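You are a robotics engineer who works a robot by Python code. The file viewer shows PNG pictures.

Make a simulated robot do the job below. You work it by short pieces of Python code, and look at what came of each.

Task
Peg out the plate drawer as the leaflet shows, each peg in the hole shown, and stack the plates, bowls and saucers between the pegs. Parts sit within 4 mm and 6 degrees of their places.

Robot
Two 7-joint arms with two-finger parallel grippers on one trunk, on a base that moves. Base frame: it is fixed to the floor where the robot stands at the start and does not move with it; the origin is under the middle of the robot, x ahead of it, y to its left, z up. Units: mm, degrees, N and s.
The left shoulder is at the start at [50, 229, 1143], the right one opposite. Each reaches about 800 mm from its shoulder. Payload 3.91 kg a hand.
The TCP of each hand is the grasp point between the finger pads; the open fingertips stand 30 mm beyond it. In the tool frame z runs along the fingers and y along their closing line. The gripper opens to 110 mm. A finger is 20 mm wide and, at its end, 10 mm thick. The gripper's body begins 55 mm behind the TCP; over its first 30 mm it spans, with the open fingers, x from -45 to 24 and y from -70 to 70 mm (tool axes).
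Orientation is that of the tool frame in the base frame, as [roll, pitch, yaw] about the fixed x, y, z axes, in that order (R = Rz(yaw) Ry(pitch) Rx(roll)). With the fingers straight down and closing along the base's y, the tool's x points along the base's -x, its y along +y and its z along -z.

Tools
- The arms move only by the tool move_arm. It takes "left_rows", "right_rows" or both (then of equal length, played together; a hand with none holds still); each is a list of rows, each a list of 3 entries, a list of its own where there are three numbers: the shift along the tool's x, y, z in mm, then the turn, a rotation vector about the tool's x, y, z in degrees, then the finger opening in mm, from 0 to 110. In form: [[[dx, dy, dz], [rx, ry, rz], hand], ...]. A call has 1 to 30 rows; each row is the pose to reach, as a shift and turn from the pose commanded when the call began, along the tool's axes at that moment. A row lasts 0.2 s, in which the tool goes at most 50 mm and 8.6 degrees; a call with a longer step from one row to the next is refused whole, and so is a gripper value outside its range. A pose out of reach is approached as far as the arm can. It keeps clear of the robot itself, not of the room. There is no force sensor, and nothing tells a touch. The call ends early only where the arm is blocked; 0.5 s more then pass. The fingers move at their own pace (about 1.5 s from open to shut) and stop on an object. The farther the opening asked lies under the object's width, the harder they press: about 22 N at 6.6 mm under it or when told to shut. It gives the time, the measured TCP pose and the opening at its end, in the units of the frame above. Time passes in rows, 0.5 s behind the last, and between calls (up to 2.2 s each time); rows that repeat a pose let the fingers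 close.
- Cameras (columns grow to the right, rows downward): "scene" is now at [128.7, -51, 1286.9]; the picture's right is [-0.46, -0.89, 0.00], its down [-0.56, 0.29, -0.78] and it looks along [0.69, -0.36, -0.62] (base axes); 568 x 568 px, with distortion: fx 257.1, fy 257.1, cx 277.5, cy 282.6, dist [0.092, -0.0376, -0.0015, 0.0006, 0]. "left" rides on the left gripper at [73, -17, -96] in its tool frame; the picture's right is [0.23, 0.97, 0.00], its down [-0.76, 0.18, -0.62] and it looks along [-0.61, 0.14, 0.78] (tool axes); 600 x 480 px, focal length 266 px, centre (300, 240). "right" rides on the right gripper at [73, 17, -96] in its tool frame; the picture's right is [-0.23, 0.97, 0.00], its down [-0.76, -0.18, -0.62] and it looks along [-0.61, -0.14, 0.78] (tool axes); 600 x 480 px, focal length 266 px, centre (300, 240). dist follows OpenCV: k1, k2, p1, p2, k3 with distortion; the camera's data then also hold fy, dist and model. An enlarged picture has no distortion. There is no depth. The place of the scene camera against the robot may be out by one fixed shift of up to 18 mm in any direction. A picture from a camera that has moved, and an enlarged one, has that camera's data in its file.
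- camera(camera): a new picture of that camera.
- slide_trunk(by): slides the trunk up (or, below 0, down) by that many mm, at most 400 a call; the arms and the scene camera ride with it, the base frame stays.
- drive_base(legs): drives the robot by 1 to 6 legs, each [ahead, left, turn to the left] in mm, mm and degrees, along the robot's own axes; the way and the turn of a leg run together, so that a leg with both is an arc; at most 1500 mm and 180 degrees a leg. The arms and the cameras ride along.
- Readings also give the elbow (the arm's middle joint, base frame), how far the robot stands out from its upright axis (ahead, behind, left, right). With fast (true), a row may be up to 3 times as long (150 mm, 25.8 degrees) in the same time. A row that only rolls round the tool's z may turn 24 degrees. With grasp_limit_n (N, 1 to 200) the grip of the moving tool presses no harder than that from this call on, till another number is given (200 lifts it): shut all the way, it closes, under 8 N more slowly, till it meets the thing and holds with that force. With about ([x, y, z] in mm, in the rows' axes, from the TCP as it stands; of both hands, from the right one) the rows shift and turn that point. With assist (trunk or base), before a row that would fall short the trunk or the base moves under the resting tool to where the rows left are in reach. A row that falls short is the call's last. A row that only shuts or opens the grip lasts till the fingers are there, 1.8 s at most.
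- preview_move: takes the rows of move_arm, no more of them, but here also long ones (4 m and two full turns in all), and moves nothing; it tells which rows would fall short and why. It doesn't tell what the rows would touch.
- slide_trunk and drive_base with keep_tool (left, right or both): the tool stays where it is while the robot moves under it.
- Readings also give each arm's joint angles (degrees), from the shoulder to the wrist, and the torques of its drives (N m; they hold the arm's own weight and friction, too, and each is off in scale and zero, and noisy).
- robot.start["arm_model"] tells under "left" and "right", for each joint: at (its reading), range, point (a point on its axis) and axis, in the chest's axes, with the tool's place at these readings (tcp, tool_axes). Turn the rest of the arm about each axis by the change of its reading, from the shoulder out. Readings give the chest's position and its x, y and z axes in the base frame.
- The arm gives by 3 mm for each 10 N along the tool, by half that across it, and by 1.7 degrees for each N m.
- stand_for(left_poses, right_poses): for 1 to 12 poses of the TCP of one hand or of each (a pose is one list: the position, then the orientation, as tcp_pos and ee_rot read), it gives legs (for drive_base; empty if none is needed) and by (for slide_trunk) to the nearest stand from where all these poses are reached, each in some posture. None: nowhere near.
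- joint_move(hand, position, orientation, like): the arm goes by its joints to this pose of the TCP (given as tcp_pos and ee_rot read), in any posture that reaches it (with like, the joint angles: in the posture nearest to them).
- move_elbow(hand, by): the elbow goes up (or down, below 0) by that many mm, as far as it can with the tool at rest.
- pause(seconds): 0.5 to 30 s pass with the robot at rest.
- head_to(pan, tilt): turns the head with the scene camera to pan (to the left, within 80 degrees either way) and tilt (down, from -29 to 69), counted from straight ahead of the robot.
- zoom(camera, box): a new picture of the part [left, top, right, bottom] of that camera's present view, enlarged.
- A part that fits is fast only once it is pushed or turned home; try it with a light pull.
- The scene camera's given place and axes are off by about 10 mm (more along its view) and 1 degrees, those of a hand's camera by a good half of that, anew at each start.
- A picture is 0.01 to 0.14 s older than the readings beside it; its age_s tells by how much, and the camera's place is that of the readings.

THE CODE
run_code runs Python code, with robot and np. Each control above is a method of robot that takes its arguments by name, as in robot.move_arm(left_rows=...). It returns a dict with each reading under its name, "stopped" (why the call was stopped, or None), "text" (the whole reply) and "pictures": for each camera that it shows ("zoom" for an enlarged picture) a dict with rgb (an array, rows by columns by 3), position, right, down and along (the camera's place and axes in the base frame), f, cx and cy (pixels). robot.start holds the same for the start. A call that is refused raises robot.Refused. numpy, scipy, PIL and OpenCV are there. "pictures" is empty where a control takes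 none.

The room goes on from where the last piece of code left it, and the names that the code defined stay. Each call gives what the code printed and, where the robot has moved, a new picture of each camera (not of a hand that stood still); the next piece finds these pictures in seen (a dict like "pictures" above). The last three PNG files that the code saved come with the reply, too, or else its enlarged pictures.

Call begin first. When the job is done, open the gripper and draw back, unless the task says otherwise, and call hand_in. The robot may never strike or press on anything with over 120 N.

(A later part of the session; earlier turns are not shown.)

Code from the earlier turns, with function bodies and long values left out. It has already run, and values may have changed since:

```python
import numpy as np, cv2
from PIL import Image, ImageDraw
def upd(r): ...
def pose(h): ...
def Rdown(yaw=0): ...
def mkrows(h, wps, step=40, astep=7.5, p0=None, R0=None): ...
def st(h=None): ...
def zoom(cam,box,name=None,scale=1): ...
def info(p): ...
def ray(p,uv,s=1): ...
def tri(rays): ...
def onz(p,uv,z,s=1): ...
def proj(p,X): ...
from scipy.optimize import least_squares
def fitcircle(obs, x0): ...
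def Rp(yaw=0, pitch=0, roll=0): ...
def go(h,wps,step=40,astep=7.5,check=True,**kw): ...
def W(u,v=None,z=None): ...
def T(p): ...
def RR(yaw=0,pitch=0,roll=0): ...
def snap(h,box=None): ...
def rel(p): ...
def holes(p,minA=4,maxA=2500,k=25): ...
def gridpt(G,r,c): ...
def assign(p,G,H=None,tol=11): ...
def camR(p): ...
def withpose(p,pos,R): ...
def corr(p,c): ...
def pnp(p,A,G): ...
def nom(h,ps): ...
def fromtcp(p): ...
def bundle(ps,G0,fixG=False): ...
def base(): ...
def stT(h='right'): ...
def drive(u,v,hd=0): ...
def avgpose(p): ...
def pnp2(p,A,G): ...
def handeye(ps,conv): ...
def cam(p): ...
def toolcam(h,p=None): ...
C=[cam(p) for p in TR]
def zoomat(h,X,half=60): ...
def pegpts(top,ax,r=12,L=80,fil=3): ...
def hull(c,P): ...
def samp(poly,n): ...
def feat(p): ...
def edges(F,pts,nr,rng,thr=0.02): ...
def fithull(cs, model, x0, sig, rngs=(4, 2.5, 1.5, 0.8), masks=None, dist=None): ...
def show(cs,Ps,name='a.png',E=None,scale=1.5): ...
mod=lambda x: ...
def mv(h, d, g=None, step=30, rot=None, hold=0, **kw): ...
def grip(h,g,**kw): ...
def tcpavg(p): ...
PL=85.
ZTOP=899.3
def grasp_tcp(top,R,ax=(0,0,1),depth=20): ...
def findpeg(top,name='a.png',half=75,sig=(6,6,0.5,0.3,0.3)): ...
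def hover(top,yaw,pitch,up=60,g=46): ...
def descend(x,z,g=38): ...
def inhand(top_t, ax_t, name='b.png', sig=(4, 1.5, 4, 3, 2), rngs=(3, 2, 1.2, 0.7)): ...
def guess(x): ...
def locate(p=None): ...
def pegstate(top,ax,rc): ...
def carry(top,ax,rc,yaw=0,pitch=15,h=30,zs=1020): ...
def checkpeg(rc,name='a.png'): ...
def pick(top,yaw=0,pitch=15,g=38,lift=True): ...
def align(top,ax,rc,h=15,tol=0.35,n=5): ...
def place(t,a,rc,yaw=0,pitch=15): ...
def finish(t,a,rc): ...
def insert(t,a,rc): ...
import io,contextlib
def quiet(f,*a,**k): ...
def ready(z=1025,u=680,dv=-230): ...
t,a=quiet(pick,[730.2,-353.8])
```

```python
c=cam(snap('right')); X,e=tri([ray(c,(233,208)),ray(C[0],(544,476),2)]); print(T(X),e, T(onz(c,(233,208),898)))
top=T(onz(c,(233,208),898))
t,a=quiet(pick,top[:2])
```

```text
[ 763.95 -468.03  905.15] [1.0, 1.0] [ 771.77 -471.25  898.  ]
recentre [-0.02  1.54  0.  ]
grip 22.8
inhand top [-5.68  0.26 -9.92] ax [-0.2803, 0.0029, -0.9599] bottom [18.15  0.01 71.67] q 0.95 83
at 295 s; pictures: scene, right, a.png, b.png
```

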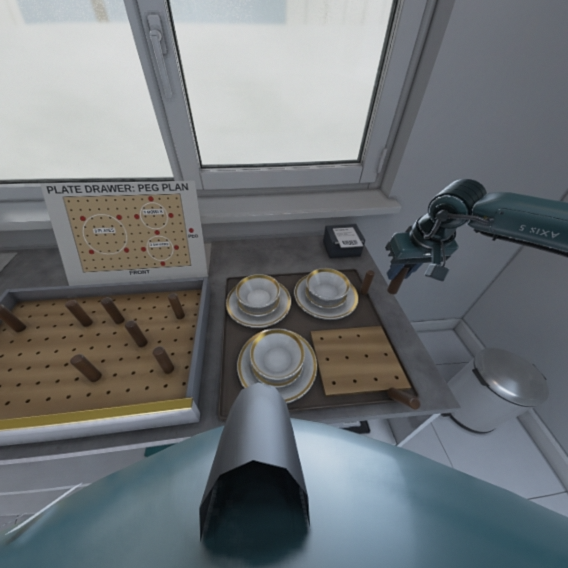

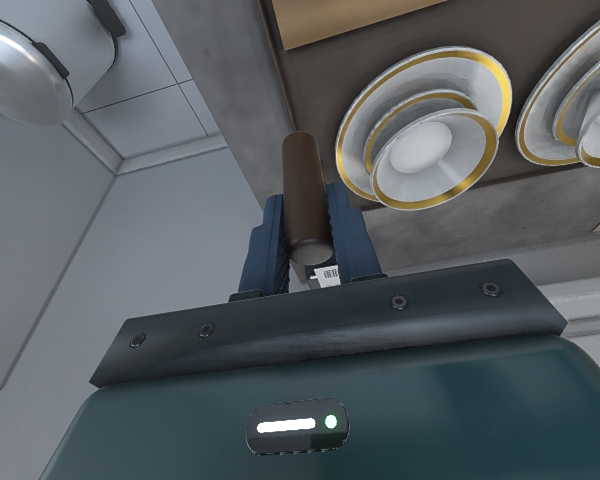

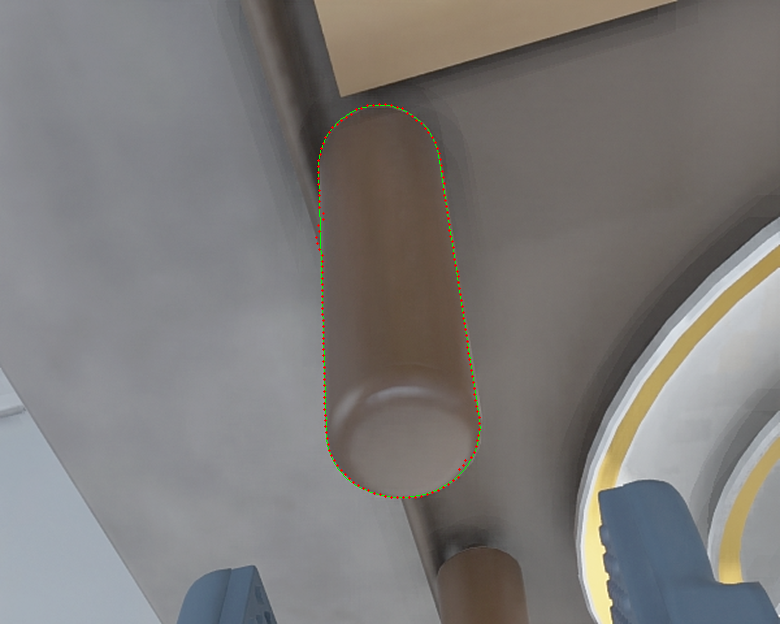

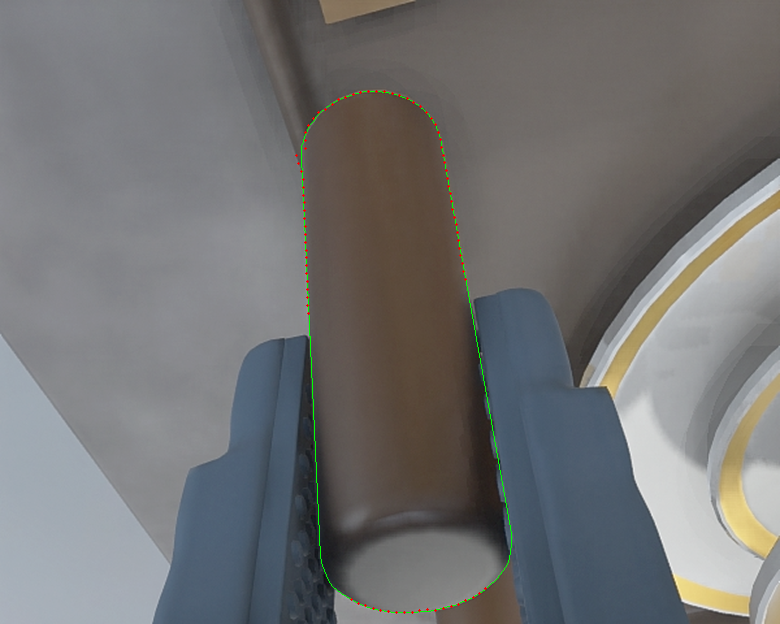

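```python
ready(); drive(238,450)
quiet(place,t,a,(6,5))
ready(); drive(240,-200)
go('right',[(W(800,-470,1000),RR(0,20),None)]); upd(robot.pause(seconds=0.5)); stT()
x,z=findpeg([884.6,-470.3,ZTOP],'a.png',half=60)
```

```text
base (array([239.41, 455.96]), -1.5)
inhand top [ -5.22   0.19 -10.37] ax [-0.2763, -0.0003, -0.9611] bottom [18.27  0.21 71.32] q 1.0 83
pin-hole [ 1.12 -0.09] body above board -1.05 tilt [-0.44 -0.21] pnp 0.1 50 vs reading [ 0.19 -0.15  0.58]
placed (6, 5) bottom offset [ 1.42 -0.09 -2.14] lean deg [ 0.3 -0. ] q 1.0
base (array([ 244.92, -189.64]), -0.8000000000000007)
right T [ 795.21 -469.9  1001.2 ] zax [ 0.35  0.   -0.94] yax [-0.  1.  0.] w 38.0 q [77.9, 50.7, -91.3, 91.9, -112.6, 64.7, -134.2] base (array([ 244.95, -189.73]), -0.8000000000000007) chest z 1282.6 None
peg [ 896.87 -471.43  892.61    3.37   -0.21] q 0.92
at 322 s; pictures: scene, right, left, b.png, a.png
```

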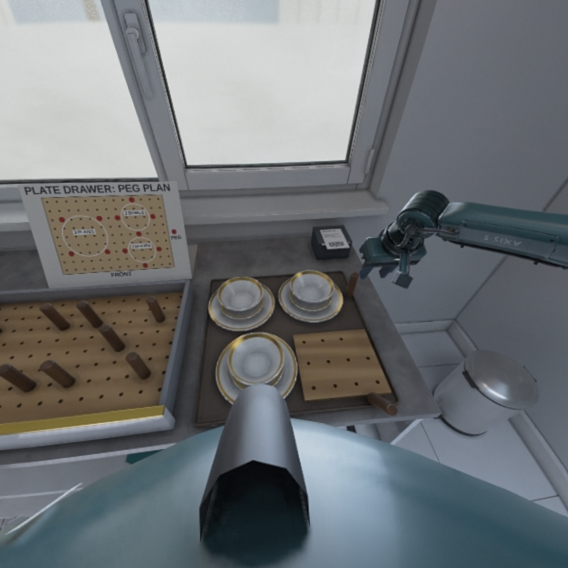

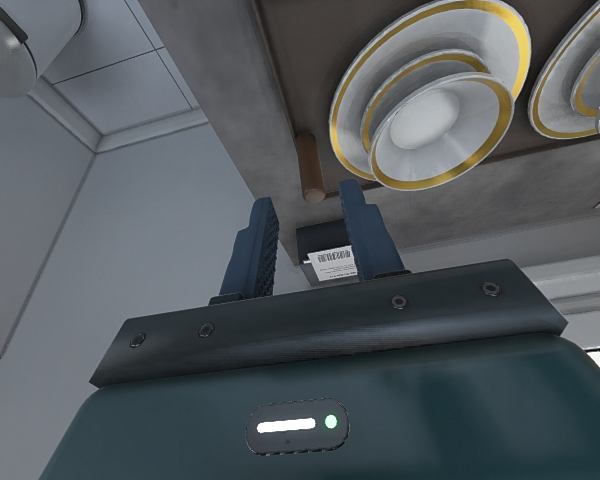

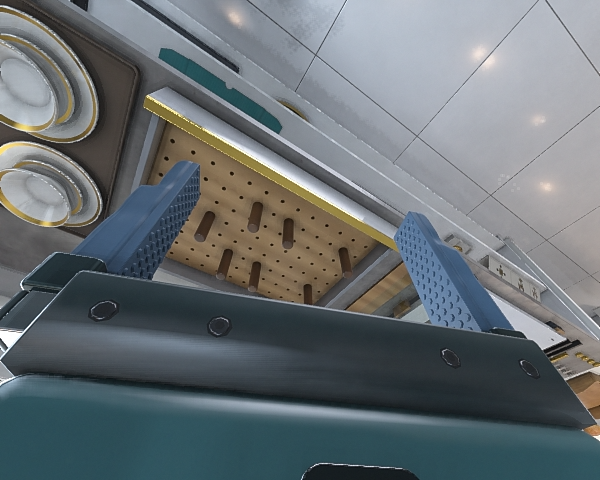

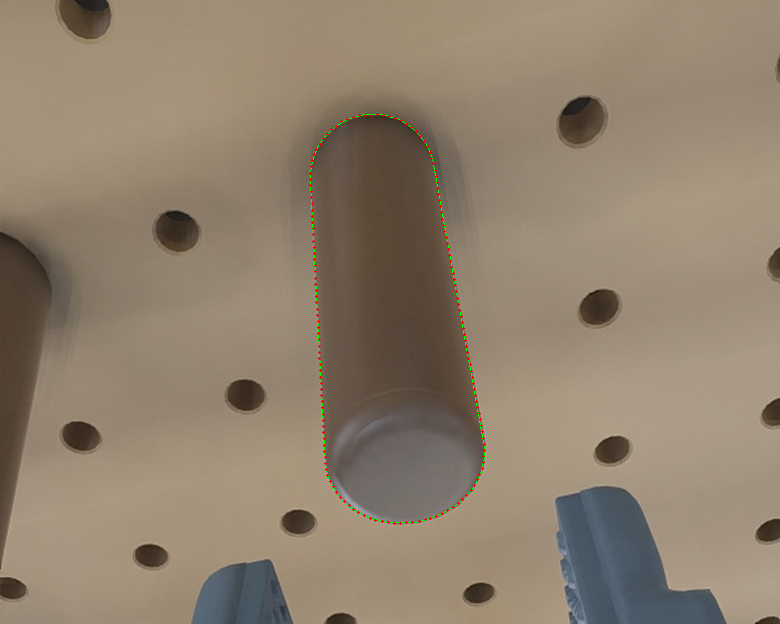

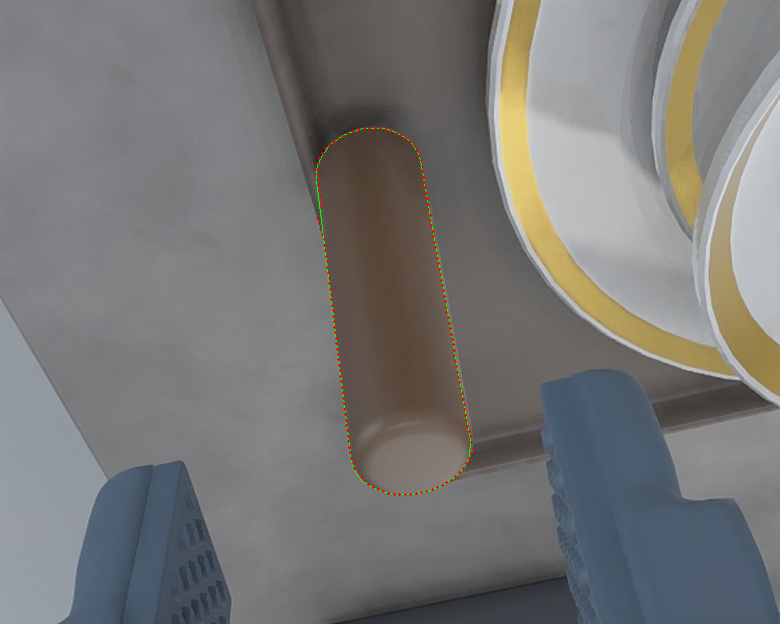

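```python
hover([887,-471,ZTOP],0,20)
x,z=findpeg([887,-471,ZTOP],'a.png',sig=(6,6,0.1,0.05,0.05))
x,z=findpeg([887,-471,ZTOP],'a.png')
```

```text
right T [ 886.25 -470.82  950.  ] zax [ 0.34 -0.   -0.94] yax [ 0.  1. -0.] w 46.1 q [73.8, 32.6, -89.9, 57.3, -106.8, 57.7, -151.4] base (array([ 244.95, -189.73]), -0.8000000000000007) chest z 1282.6 None
peg [ 888.41 -470.63  898.55   -0.01   -0.  ] q 0.88
peg [ 887.91 -470.54  899.01   -0.38    0.07] q 0.85
at 325 s; pictures: scene, right, a.png
```

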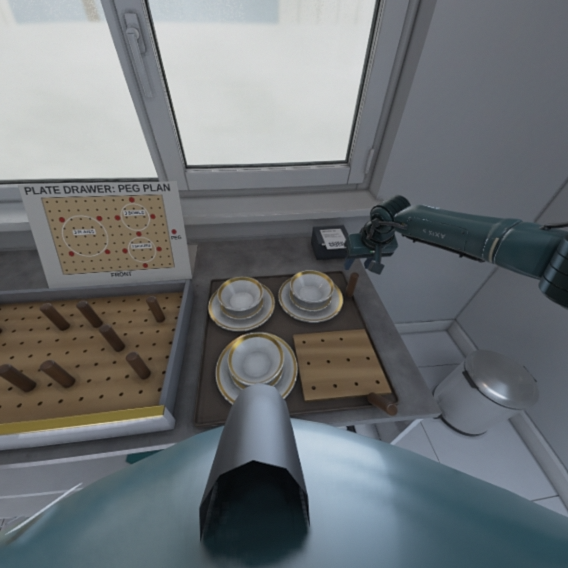

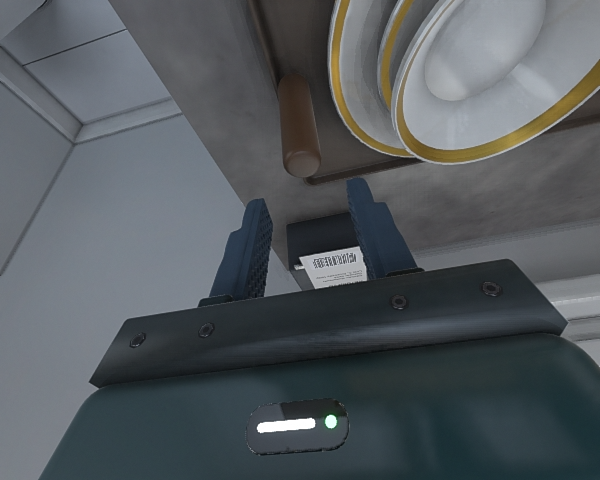

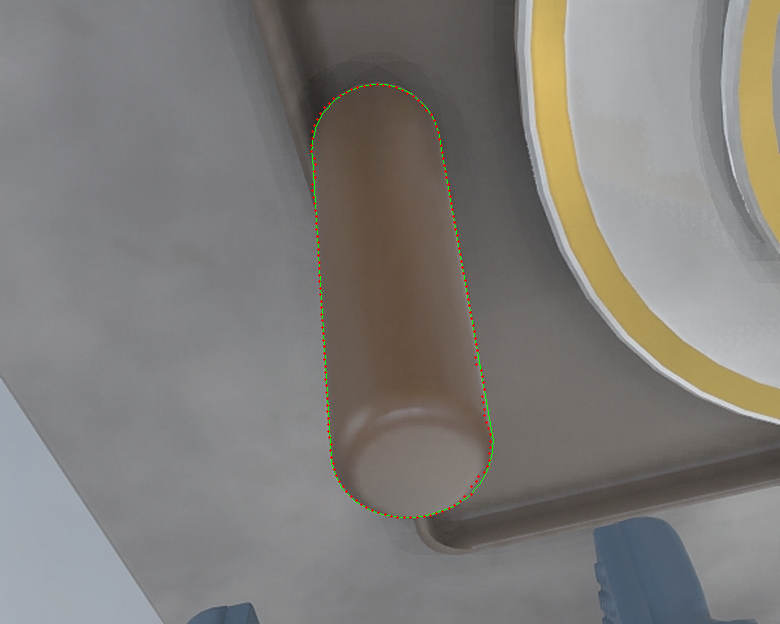

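```python
t,a=quiet(pick,[888,-470.6],0,20)
ready(z=1080); upd(robot.slide_trunk(by=-50)); stT()
drive(242,390)
carry(t,a,(0,9),0,20,h=55)
t,a=inhand(t,a,'a.png'); d,ax=pegstate(t,a,(0,9))
```

```text
recentre [ 0.65 -1.39  0.  ]
grip 22.7
inhand top [-7.87 -0.34 -9.11] ax [-0.3655, -0.0065, -0.9308] bottom [23.2   0.21 70.01] q 0.99 77
right T [ 678.39 -418.48 1031.5 ] zax [ 0.34  0.   -0.94] yax [-0.  1.  0.] w 22.7 q [86.3, 59.2, -90.4, 123.6, -111.5, 79.2, -114.4] base (array([ 244.85, -189.76]), -0.8000000000000007) chest z 1233.4 None
base (array([243.21, 386.31]), -0.9000000000000021)
right T [911.23 162.74 949.  ] zax [ 0.37 -0.01 -0.93] yax [ 0.    1.   -0.01] w 22.7 q [78.6, 24.3, -89.2, 53.1, -107.9, 62.2, -147.9] base (array([243.15, 386.5 ]), -0.9000000000000021) chest z 1232.8 None
inhand top [-6.97  0.12 -9.61] ax [-0.3556, -0.0011, -0.9346] bottom [23.26  0.22 69.84] q 1.0 85
pin-hole [ 1.36 -1.97] body above board 54.79 tilt [-0.8   0.44] pnp 0.1 12 vs reading [ 0.48 -1.1  -0.76]
at 343 s; pictures: scene, right, left, b.png, a.png
```

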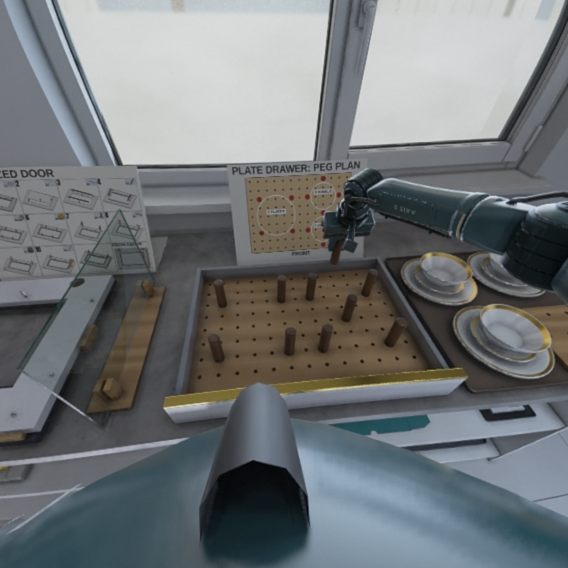

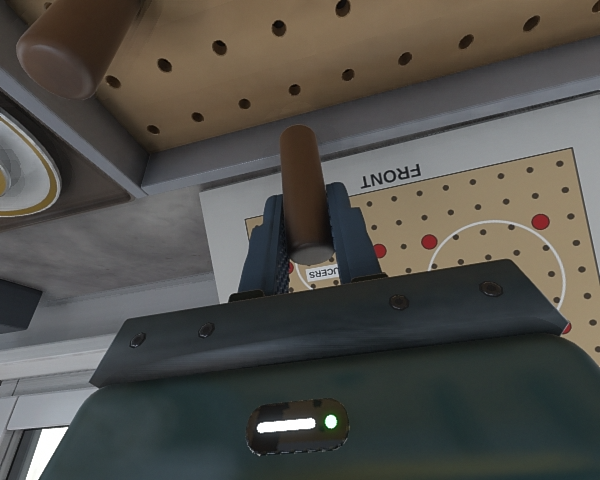

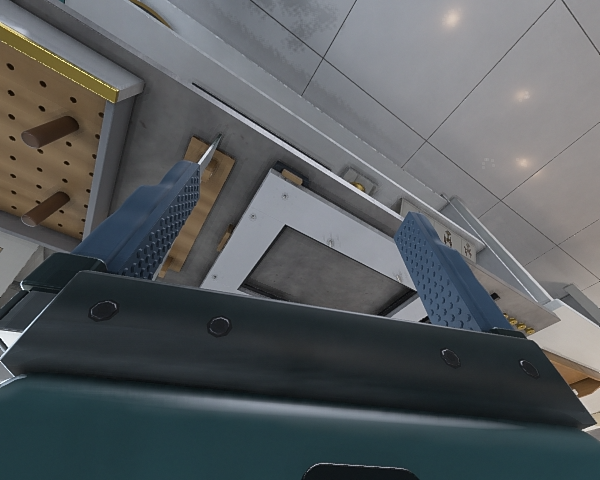

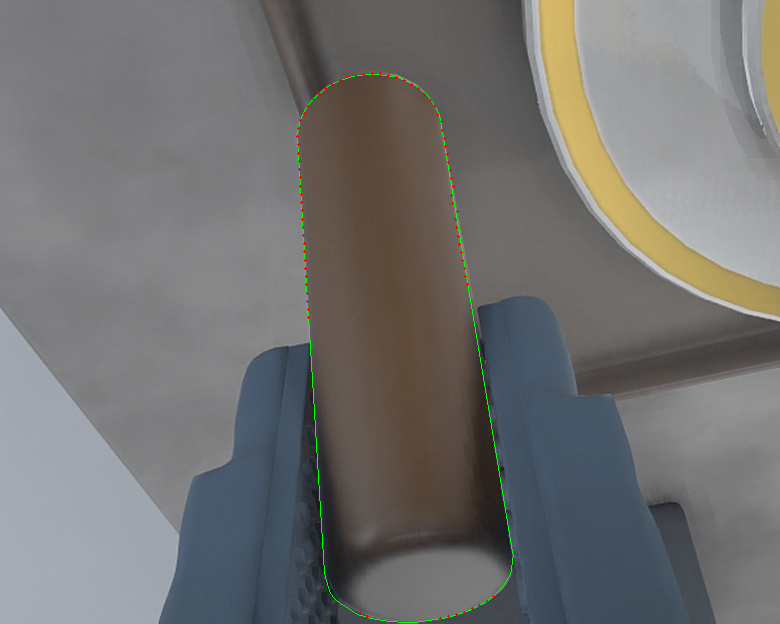

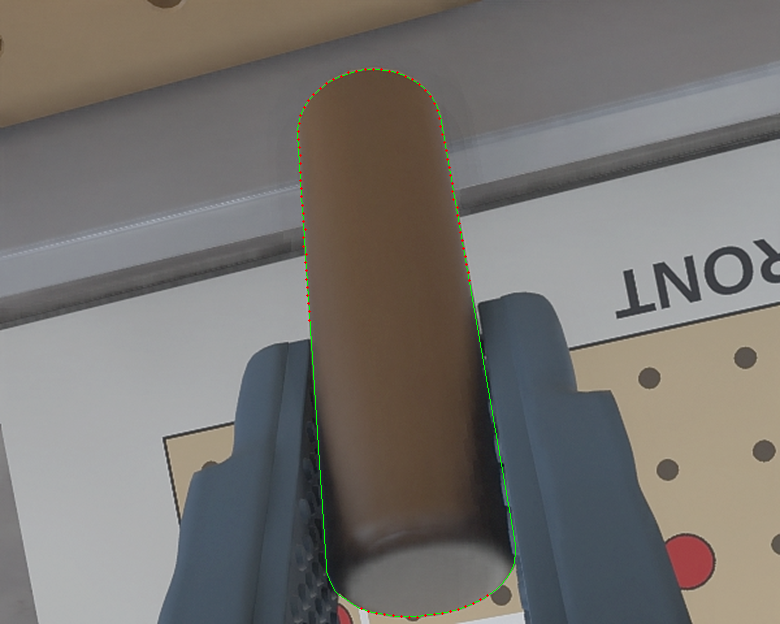

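```python
def pnp2(p,A,G):
    X=gridpt(G,A[:,0],A[:,1]); pr=0.12/np.array([1.5,1.5,1.5,0.2,0.2,0.2])
    f=lambda c:(proj(corr(p,c),X)-A[:,2:]).ravel()
    r=least_squares(lambda c:np.r_[f(c),c*pr],np.zeros(6))
    for it in range(2):
        e=np.linalg.norm(f(r.x).reshape(-1,2),axis=1); ok=e<max(0.3,3*np.median(e))
        g=lambda c:np.r_[(proj(corr(p,c),X[ok])-A[ok,2:]).ravel(),c*pr]
        r=least_squares(g,r.x)
    return corr(p,r.x),np.sqrt(np.mean(r.fun[:-6]**2)),ok.sum()
mv('right',[-1,2,-28],step=10,hold=1)
insert(t,a,(0,9))
```

```text
inhand top [ -5.96   0.35 -10.53] ax [-0.3434, 0.0002, -0.9392] bottom [23.23  0.34 69.3 ] q 0.98 81
pin-hole [0.3  0.84] body above board 27.05 tilt [-1.47  0.48] pnp 0.1 13 vs reading [ 0.17 -0.74 -0.09]
pin-hole [-2.4   1.84] body above board 28.26 tilt [-0.11 -0.16] pnp 0.11 13 vs reading [ 1.02 -0.66  0.27]
pin-hole [ 0.21 -0.02] body above board 15.44 tilt [-0.03 -0.17] pnp 0.14 13 vs reading [ 0.59  0.17 -0.23]
pin-hole [1.48 1.16] body above board 15.08 tilt [-0.08 -0.2 ] pnp 0.08 11 vs reading [ 1.07 -1.1   0.22]
pin-hole [ 0.22 -0.22] body above board 15.16 tilt [-0.04 -0.17] pnp 0.15 13 vs reading [-0.15 -0.59 -0.31]
pin-hole [1.43 0.58] body above board 13.72 tilt [-0.1  -0.15] pnp 0.12 12 vs reading [ 0.66 -0.82 -0.17]
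pin-hole [ 1.23 -0.45] body above board 15.82 tilt [-0.17 -0.1 ] pnp 0.09 12 vs reading [0.33 0.39 0.85]
pin-hole [0.3  0.48] body above board 14.71 tilt [-0.07 -0.14] pnp 0.15 13 vs reading [ 0.52 -0.76 -0.41]
inhand top [ -5.79   0.37 -10.63] ax [-0.3412, -0.0009, -0.94] bottom [23.21  0.46 69.27] q 0.89 81
pin-hole [0.33 0.61] body above board 14.75 tilt [-0.22 -0.2 ] pnp 0.15 13 vs reading [ 0.5  -0.76 -0.4 ]
inhand top [ -6.27   0.46 -10.32] ax [-0.3489, 0.0002, -0.9372] bottom [23.39  0.44 69.34] q 0.89 80
pin-hole [0.41 1.67] body above board 10.11 tilt [ 0.2  -0.12] pnp 0.13 13 vs reading [ 0.02 -0.18 -0.22]
Traceback (most recent call last):
  File "code42", line 12, in <module>
    insert(t,a,(0,9))
    ~~~~~~^^^^^^^^^^^
  File "code32", line 19, in insert
    finish(t,a,rc)
    ~~~~~~^^^^^^^^
  File "code32", line 6, in finish
    assert d[2]<7,'pin did not enter'
           ^^^^^^
AssertionError: pin did not enter
at 350 s; pictures: scene, right, a.png
```

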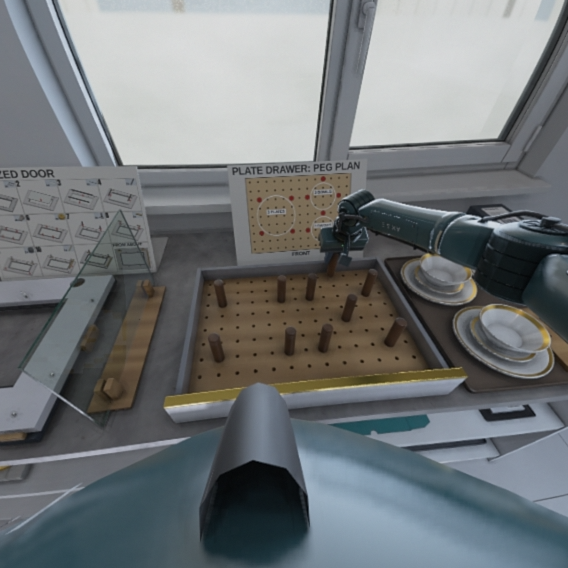

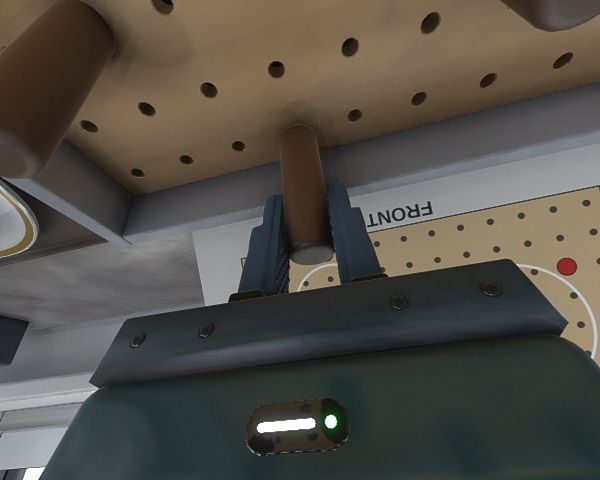

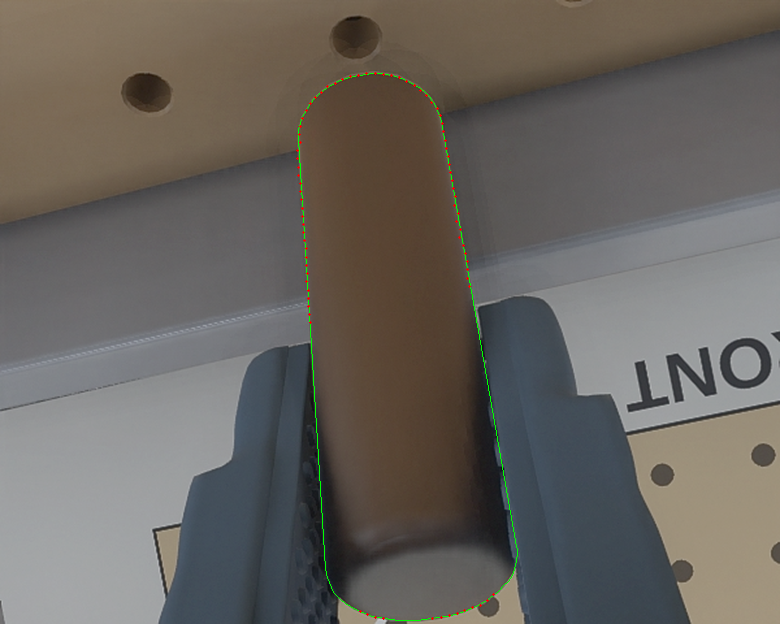

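```python
mv('right',[0.5,-1.2,8.5],step=3,hold=1)
t,a=inhand(t,a,'a.png')
d=align(t,a,(0,9),h=12.5,tol=0.5,n=5)
mv('right',[0,0,8-d[2]],step=2,hold=1); d,_=pegstate(t,a,(0,9))
```

```text
inhand top [ -6.28   0.29 -10.26] ax [-0.3473, -0.0024, -0.9377] bottom [23.24  0.49 69.45] q 0.91 80
pin-hole [ 0.68 -0.01] body above board 12.98 tilt [ 0.14 -0.26] pnp 0.12 13 vs reading [-0.32 -0.79  0.27]
pin-hole [ 1.13 -0.09] body above board 7.24 tilt [ 0.14 -0.42] pnp 0.12 13 vs reading [-1.03  0.42 -0.39]
at 352 s; pictures: scene, a.png
```

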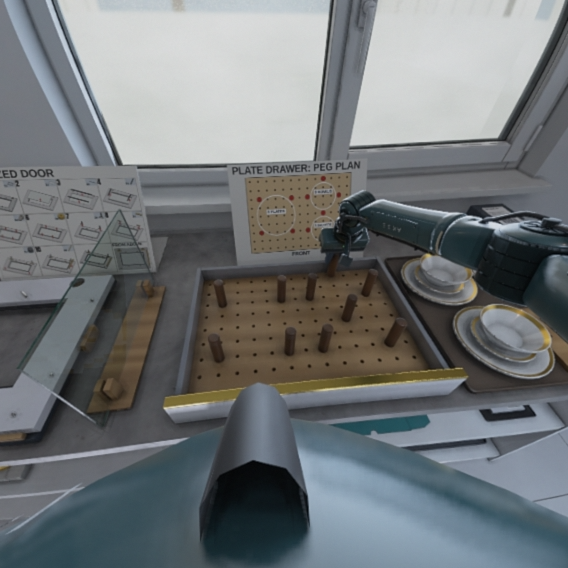

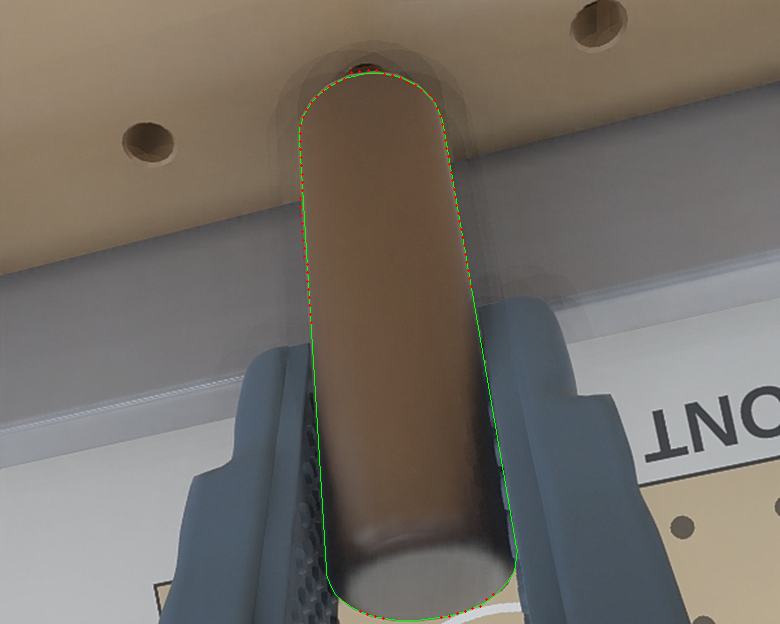

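```python
finish(t,a,(0,9))
ready(z=1030); drive(200,-130)
LN=[]
for (u,v,z,yaw,pi) in [(545,-380,990,-35,0),(560,-500,990,25,-10),(560,-430,1000,0,-25)]:
    try: go('right',[(W(u,v,z),RR(yaw,pi),46)])
    except RuntimeError: continue
    upd(robot.pause(seconds=0.5)); stT()
    LN.append(zoomat('right',W(555,-425,850),80))
Image.fromarray(np.hstack([z['rgb'] for z in LN])).save('a.png')
```

```text
inhand top [-6.77  0.24 -9.83] ax [-0.3532, -0.0038, -0.9355] bottom [23.26  0.56 69.69] q 0.96 81
pin-hole [ 1.13 -0.01] body above board 7.01 tilt [ 0.5  -0.51] pnp 0.13 13 vs reading [-1.02  0.42 -0.39]
inhand top [-6.99  0.21 -9.65] ax [-0.3558, -0.0042, -0.9346] bottom [23.26  0.57 69.79] q 0.96 81
pin-hole [1.16 0.05] body above board 4.72 tilt [ 0.7  -0.55] pnp 0.15 13 vs reading [ 0.2  -0.12  0.29]
inhand top [-6.73  0.37 -9.88] ax [-0.3536, -0.0013, -0.9354] bottom [23.33  0.48 69.62] q 0.93 81
pin-hole [ 1.07 -0.11] body above board -0.99 tilt [ 0.6  -0.15] pnp 0.07 10 vs reading [ 0.3  -0.67  0.33]
placed (0, 9) bottom offset [ 1.46 -0.05 -1.84] lean deg [ 0.04 -0.15] q 0.94
base (array([ 200.63, -128.59]), -0.6000000000000014)
right T [ 543.62 -379.71  988.6 ] zax [ 0.  0. -1.] yax [0.58 0.82 0.  ] w 46.0 q [78.7, 66.4, -89.4, 128.8, -99.7, 85.2, -82.5] base (array([ 200.6 , -128.81]), -0.6000000000000014) chest z 1235.6 None
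right T [ 560.35 -500.64  991.7 ] zax [-0.16 -0.07 -0.98] yax [-0.42  0.91  0.  ] w 46.0 q [81.3, 75.1, -91.0, 113.0, -93.5, 92.1, -167.4] base (array([ 200.6 , -128.81]), -0.6000000000000014) chest z 1237.5 None
right T [ 560.23 -430.68 1000.3 ] zax [-0.42 -0.01 -0.91] yax [-0.  1. -0.] w 46.0 q [80.5, 61.2, -90.0, 105.2, -79.5, 101.5, -135.3] base (array([ 200.6 , -128.81]), -0.6000000000000014) chest z 1237.5 None
at 370 s; pictures: scene, right, left, b.png, a.png
```

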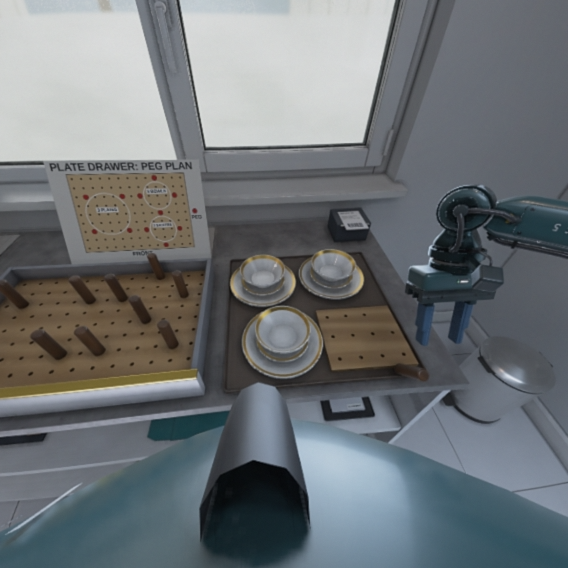

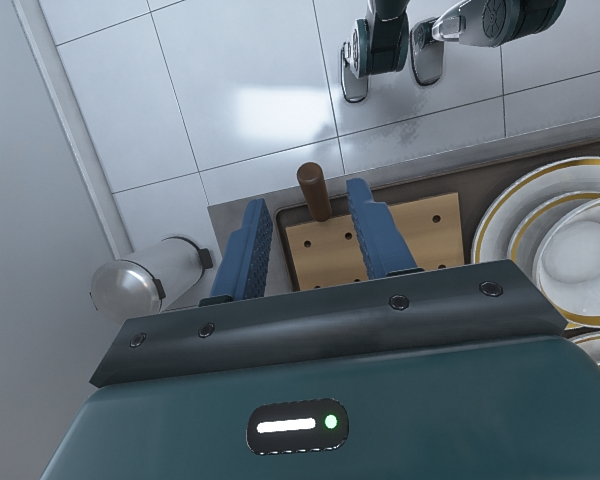

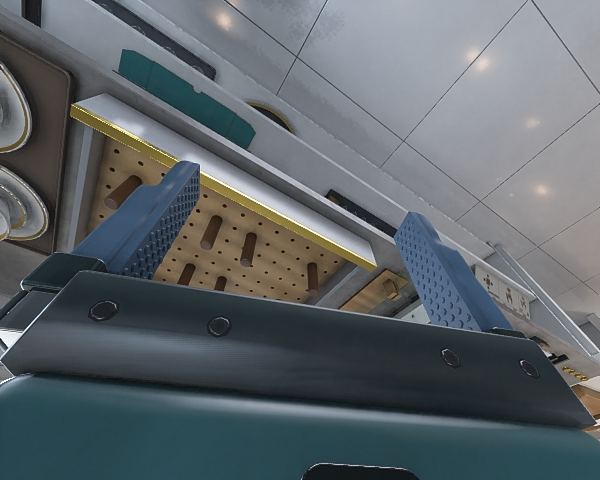

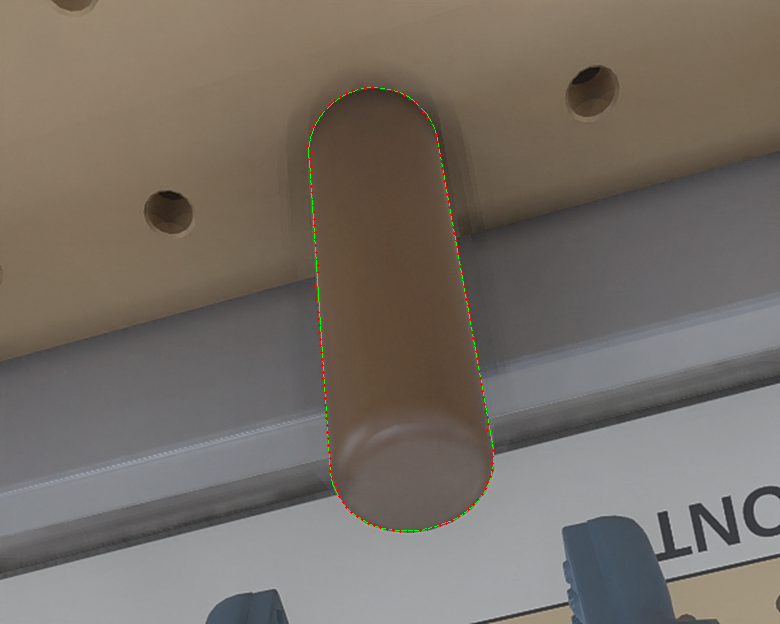

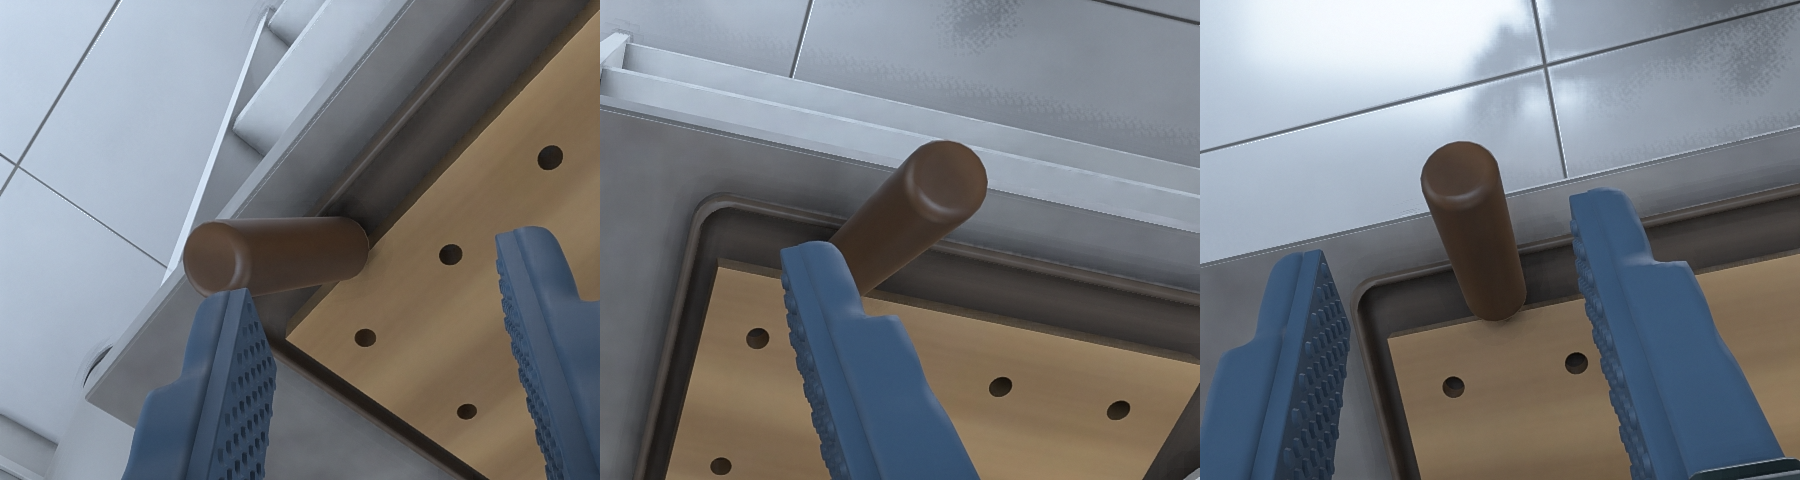

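```python
cs=[cam(z) for z in LN]
X,e=tri([ray(cs[0],(209,257)),ray(cs[1],(950-600,175)),ray(cs[2],(1459-1200,169))]); top0=T(X); print(top0,e)
def axv(x): return np.array([x[3],x[4],np.sqrt(PL**2-x[3]**2-x[4]**2)])/PL
mod=lambda x:pegpts(W(x[:3]),W(axv(x)),12,PL)
xl,q,E=fithull(cs,mod,list(top0)+[-46,-7],[3,3,3,10,10],rngs=(6,4,2.5,1.5,1)); print(xl,q,axv(xl),np.degrees(np.arccos(axv(xl)[2])),'bottom',xl[:3]-axv(xl)*PL)
show(cs,[mod(xl)],'a.png',E,scale=1)
```

```text
[ 528.36 -431.4   886.78] [0.4, 0.8, 1.1]
[ 530.07 -432.26  886.71  -47.38   -0.8 ] 0.5592841163310962 [-0.56 -0.01  0.83] 33.884309719709094 bottom [ 577.46 -431.46  816.15]
at 370 s; pictures: a.png
```

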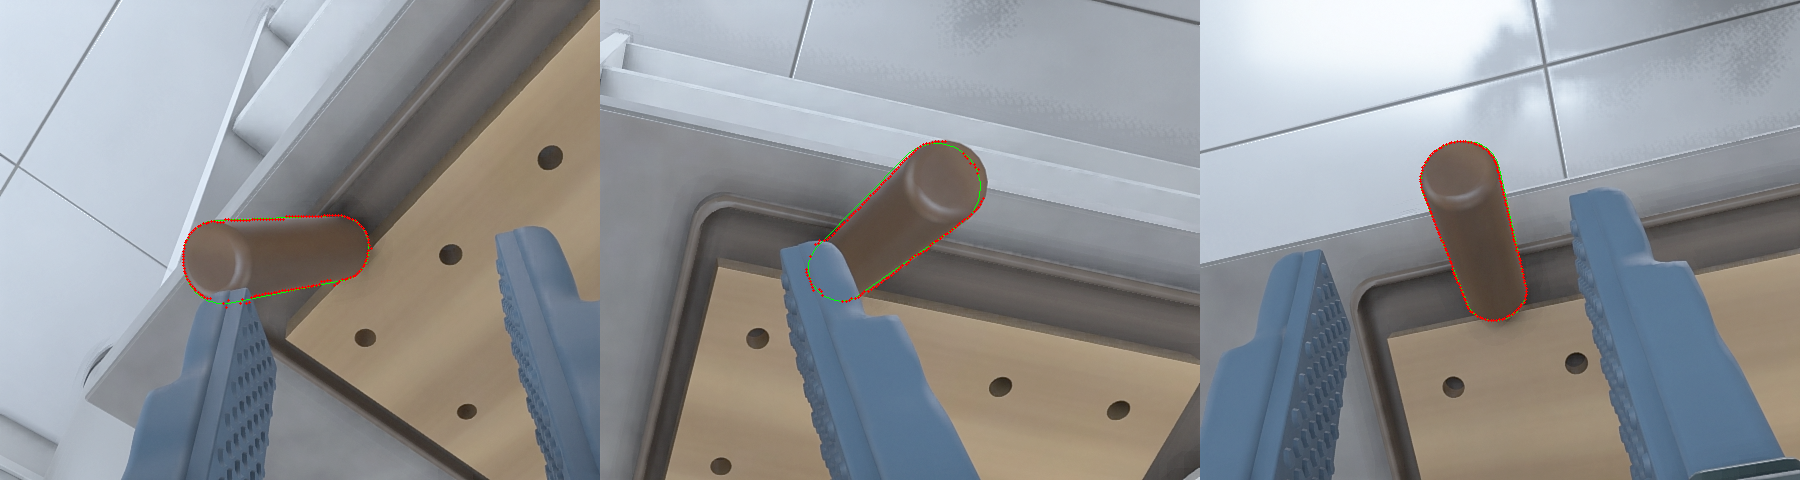

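```python
go('right',[(W(600,-430,1030),RR(0,5),46)])
drive(70,-130); stT()
AX=axv(xl); R=RR(0,42); pg=grasp_tcp(xl[:3],R,AX)
go('right',[(pg+W(AX)*60+[0,0,50],R,46),(pg+W(AX)*60,R,46,20)]); upd(robot.pause(seconds=0.5)); stT()
z=zoomat('right',W(xl[:3]-AX*35),80); c=cam(z)
x2,q,E=fithull([c],mod,xl,[2,2,2,1,1]); print(x2,q); show([c],[mod(x2)],'a.png',E,scale=1.3)
```

```text
base (array([  73.3 , -133.59]), -0.40000000000000213)
right T [ 470.67 -431.49 1030.2 ] zax [ 0.09  0.   -1.  ] yax [-0.  1.  0.] w 46.0 q [82.5, 69.8, -84.8, 119.5, -96.9, 86.3, -130.9] base (array([  73.3 , -133.59]), -0.40000000000000213) chest z 1236.0 None
right T [ 501.01 -431.32  928.6 ] zax [ 0.67 -0.   -0.74] yax [-0.  1. -0.] w 46.0 q [59.3, 74.3, -92.9, 126.2, -161.5, 52.8, -101.0] base (array([  72.8 , -133.65]), -0.40000000000000213) chest z 1236.0 None
[ 530.87 -431.91  885.7   -48.03   -0.81] 0.95
at 376 s; pictures: scene, right, left, a.png
```

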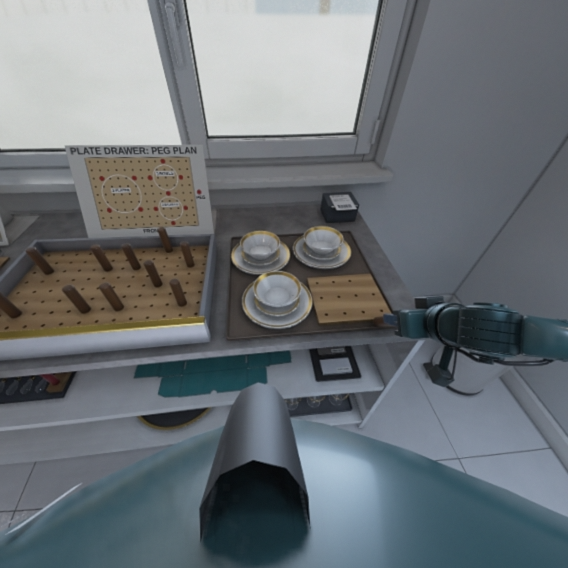

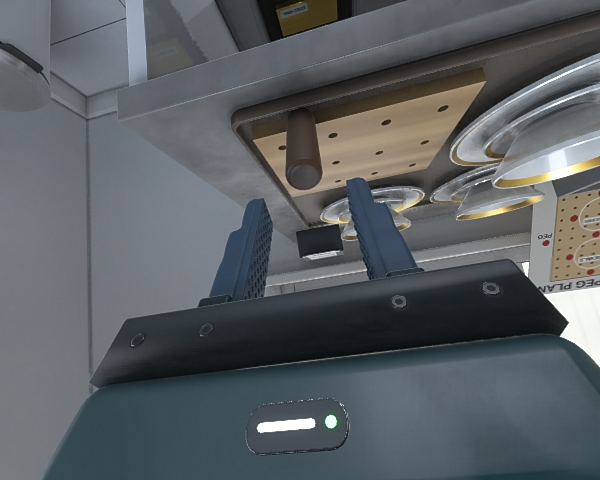

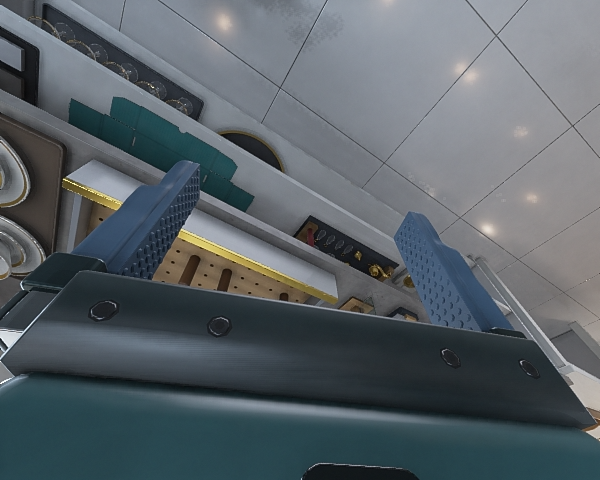

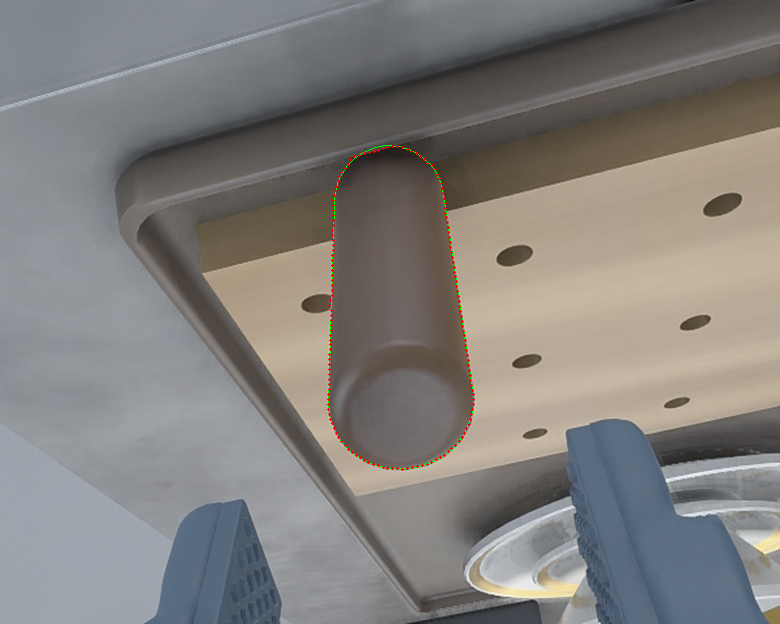

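```python
AX=axv(x2); p,R=tcpavg(z); d=T(grasp_tcp(x2[:3],R,AX)-p); print(d)
lat=d-AX*(d@AX); mv('right',lat,g=38,hold=1); mv('right',AX*(d@AX),step=12); stT()
p,R=pose('right'); t0=R.inv().apply(W(x2[:3])-p); a0=R.inv().apply(W(AX))
t0,a0=inhand(t0,a0,'a.png',sig=(4,4,4,1,1)); mid=t0-a0*20; print(mid)
if abs(mid[1]-0.3)>0.8 or abs(mid[0]-1)>2.5:
    dd=T(R.apply([mid[0]-1,mid[1]-0.3,0])); print('recentre',dd); mv('right',dd,hold=1); t0=t0-R.inv().apply(W(dd))
w=grip('right',10); print(w); assert 20<w<26
mv('right',AX*25,step=6)
t,a=inhand(t0,a0,'b.png')
```

```text
[ 34.2    0.38 -51.15]
right T [ 535.   -431.46  878.7 ] zax [ 0.67 -0.   -0.75] yax [-0.  1. -0.] w 38.0 q [38.5, 65.3, -72.7, 113.5, -163.6, 49.7, -108.5] base (array([  72.8 , -133.65]), -0.40000000000000213) chest z 1236.1 None
inhand top [-2.64 -0.11 -9.96] ax [-0.1358, -0.0121, -0.9907] bottom [ 8.9   0.91 74.25] q 0.96 157
[0.07 0.13 9.85]
22.8
inhand top [-4.03  0.07 -8.87] ax [-0.1546, -0.0038, -0.988] bottom [ 9.11  0.39 75.11] q 0.97 78
at 380 s; pictures: scene, right, a.png, b.png
```

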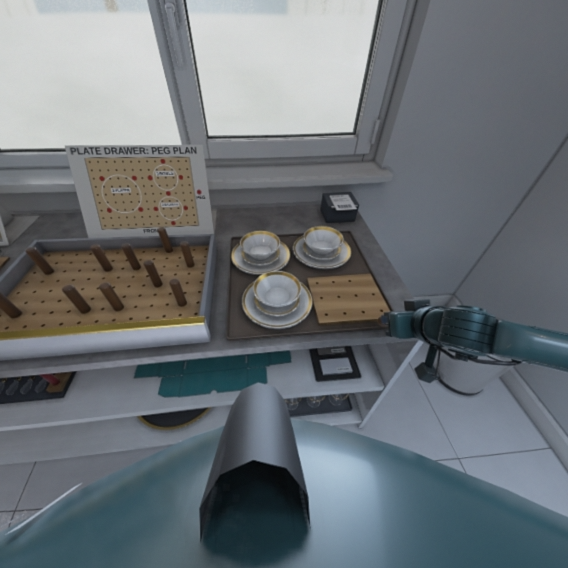

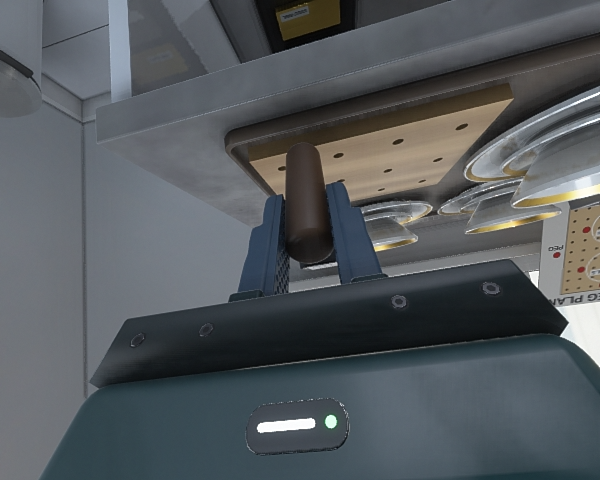

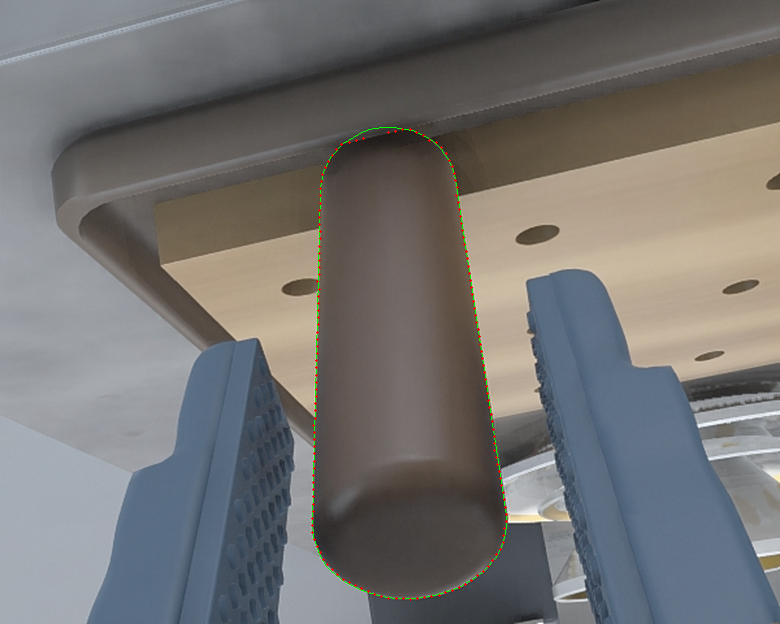

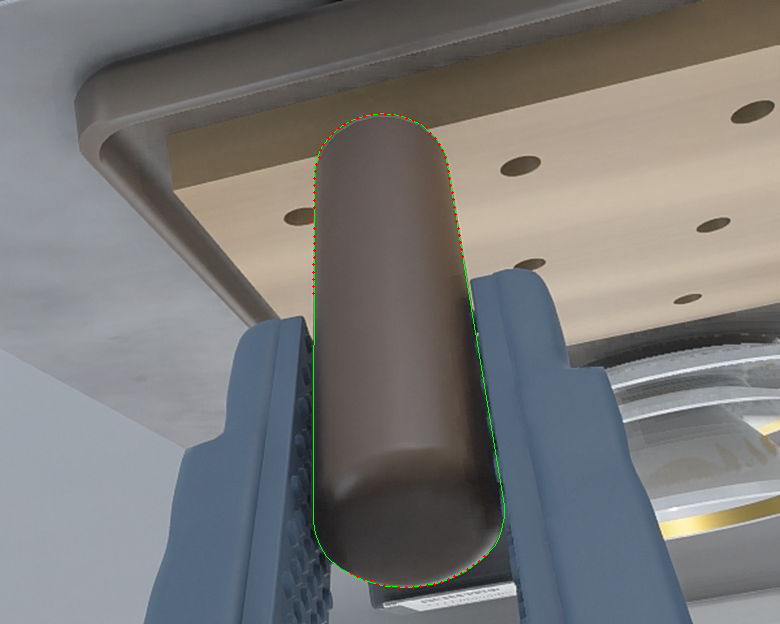

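```python
mv('right',[0,0,120]); go('right',[(W(520,-350,1030),RR(0,9),None)])
drive(200,330)
FW=[]
for (u,v,z,yaw,pi) in [(660,40,1020,-30,0),(600,100,1020,0,9)]:
    go('right',[(W(u,v,z),RR(yaw,pi),None)]); upd(robot.pause(seconds=0.5)); stT()
    FW.append(zoomat('right',W(575,20,860),70))
Image.fromarray(np.hstack([z['rgb'] for z in FW])).resize((1800,720),Image.LANCZOS).save('a.png')
```

```text
base (array([192.15, 328.18]), -0.7000000000000028)
right T [ 658.45   43.07 1019.9 ] zax [ 0. -0. -1.] yax [ 0.5   0.86 -0.  ] w 22.8 q [64.4, 53.3, -61.0, 101.1, -103.6, 100.5, -107.9] base (array([192.19, 328.4 ]), -0.7000000000000028) chest z 1237.5 None
right T [ 601.61   98.72 1020.7 ] zax [ 0.15  0.   -0.99] yax [0. 1. 0.] w 22.8 q [62.2, 56.1, -63.3, 122.3, -108.8, 96.1, -120.2] base (array([192.19, 328.4 ]), -0.7000000000000028) chest z 1237.5 None
at 392 s; pictures: scene, right, left, a.png
```

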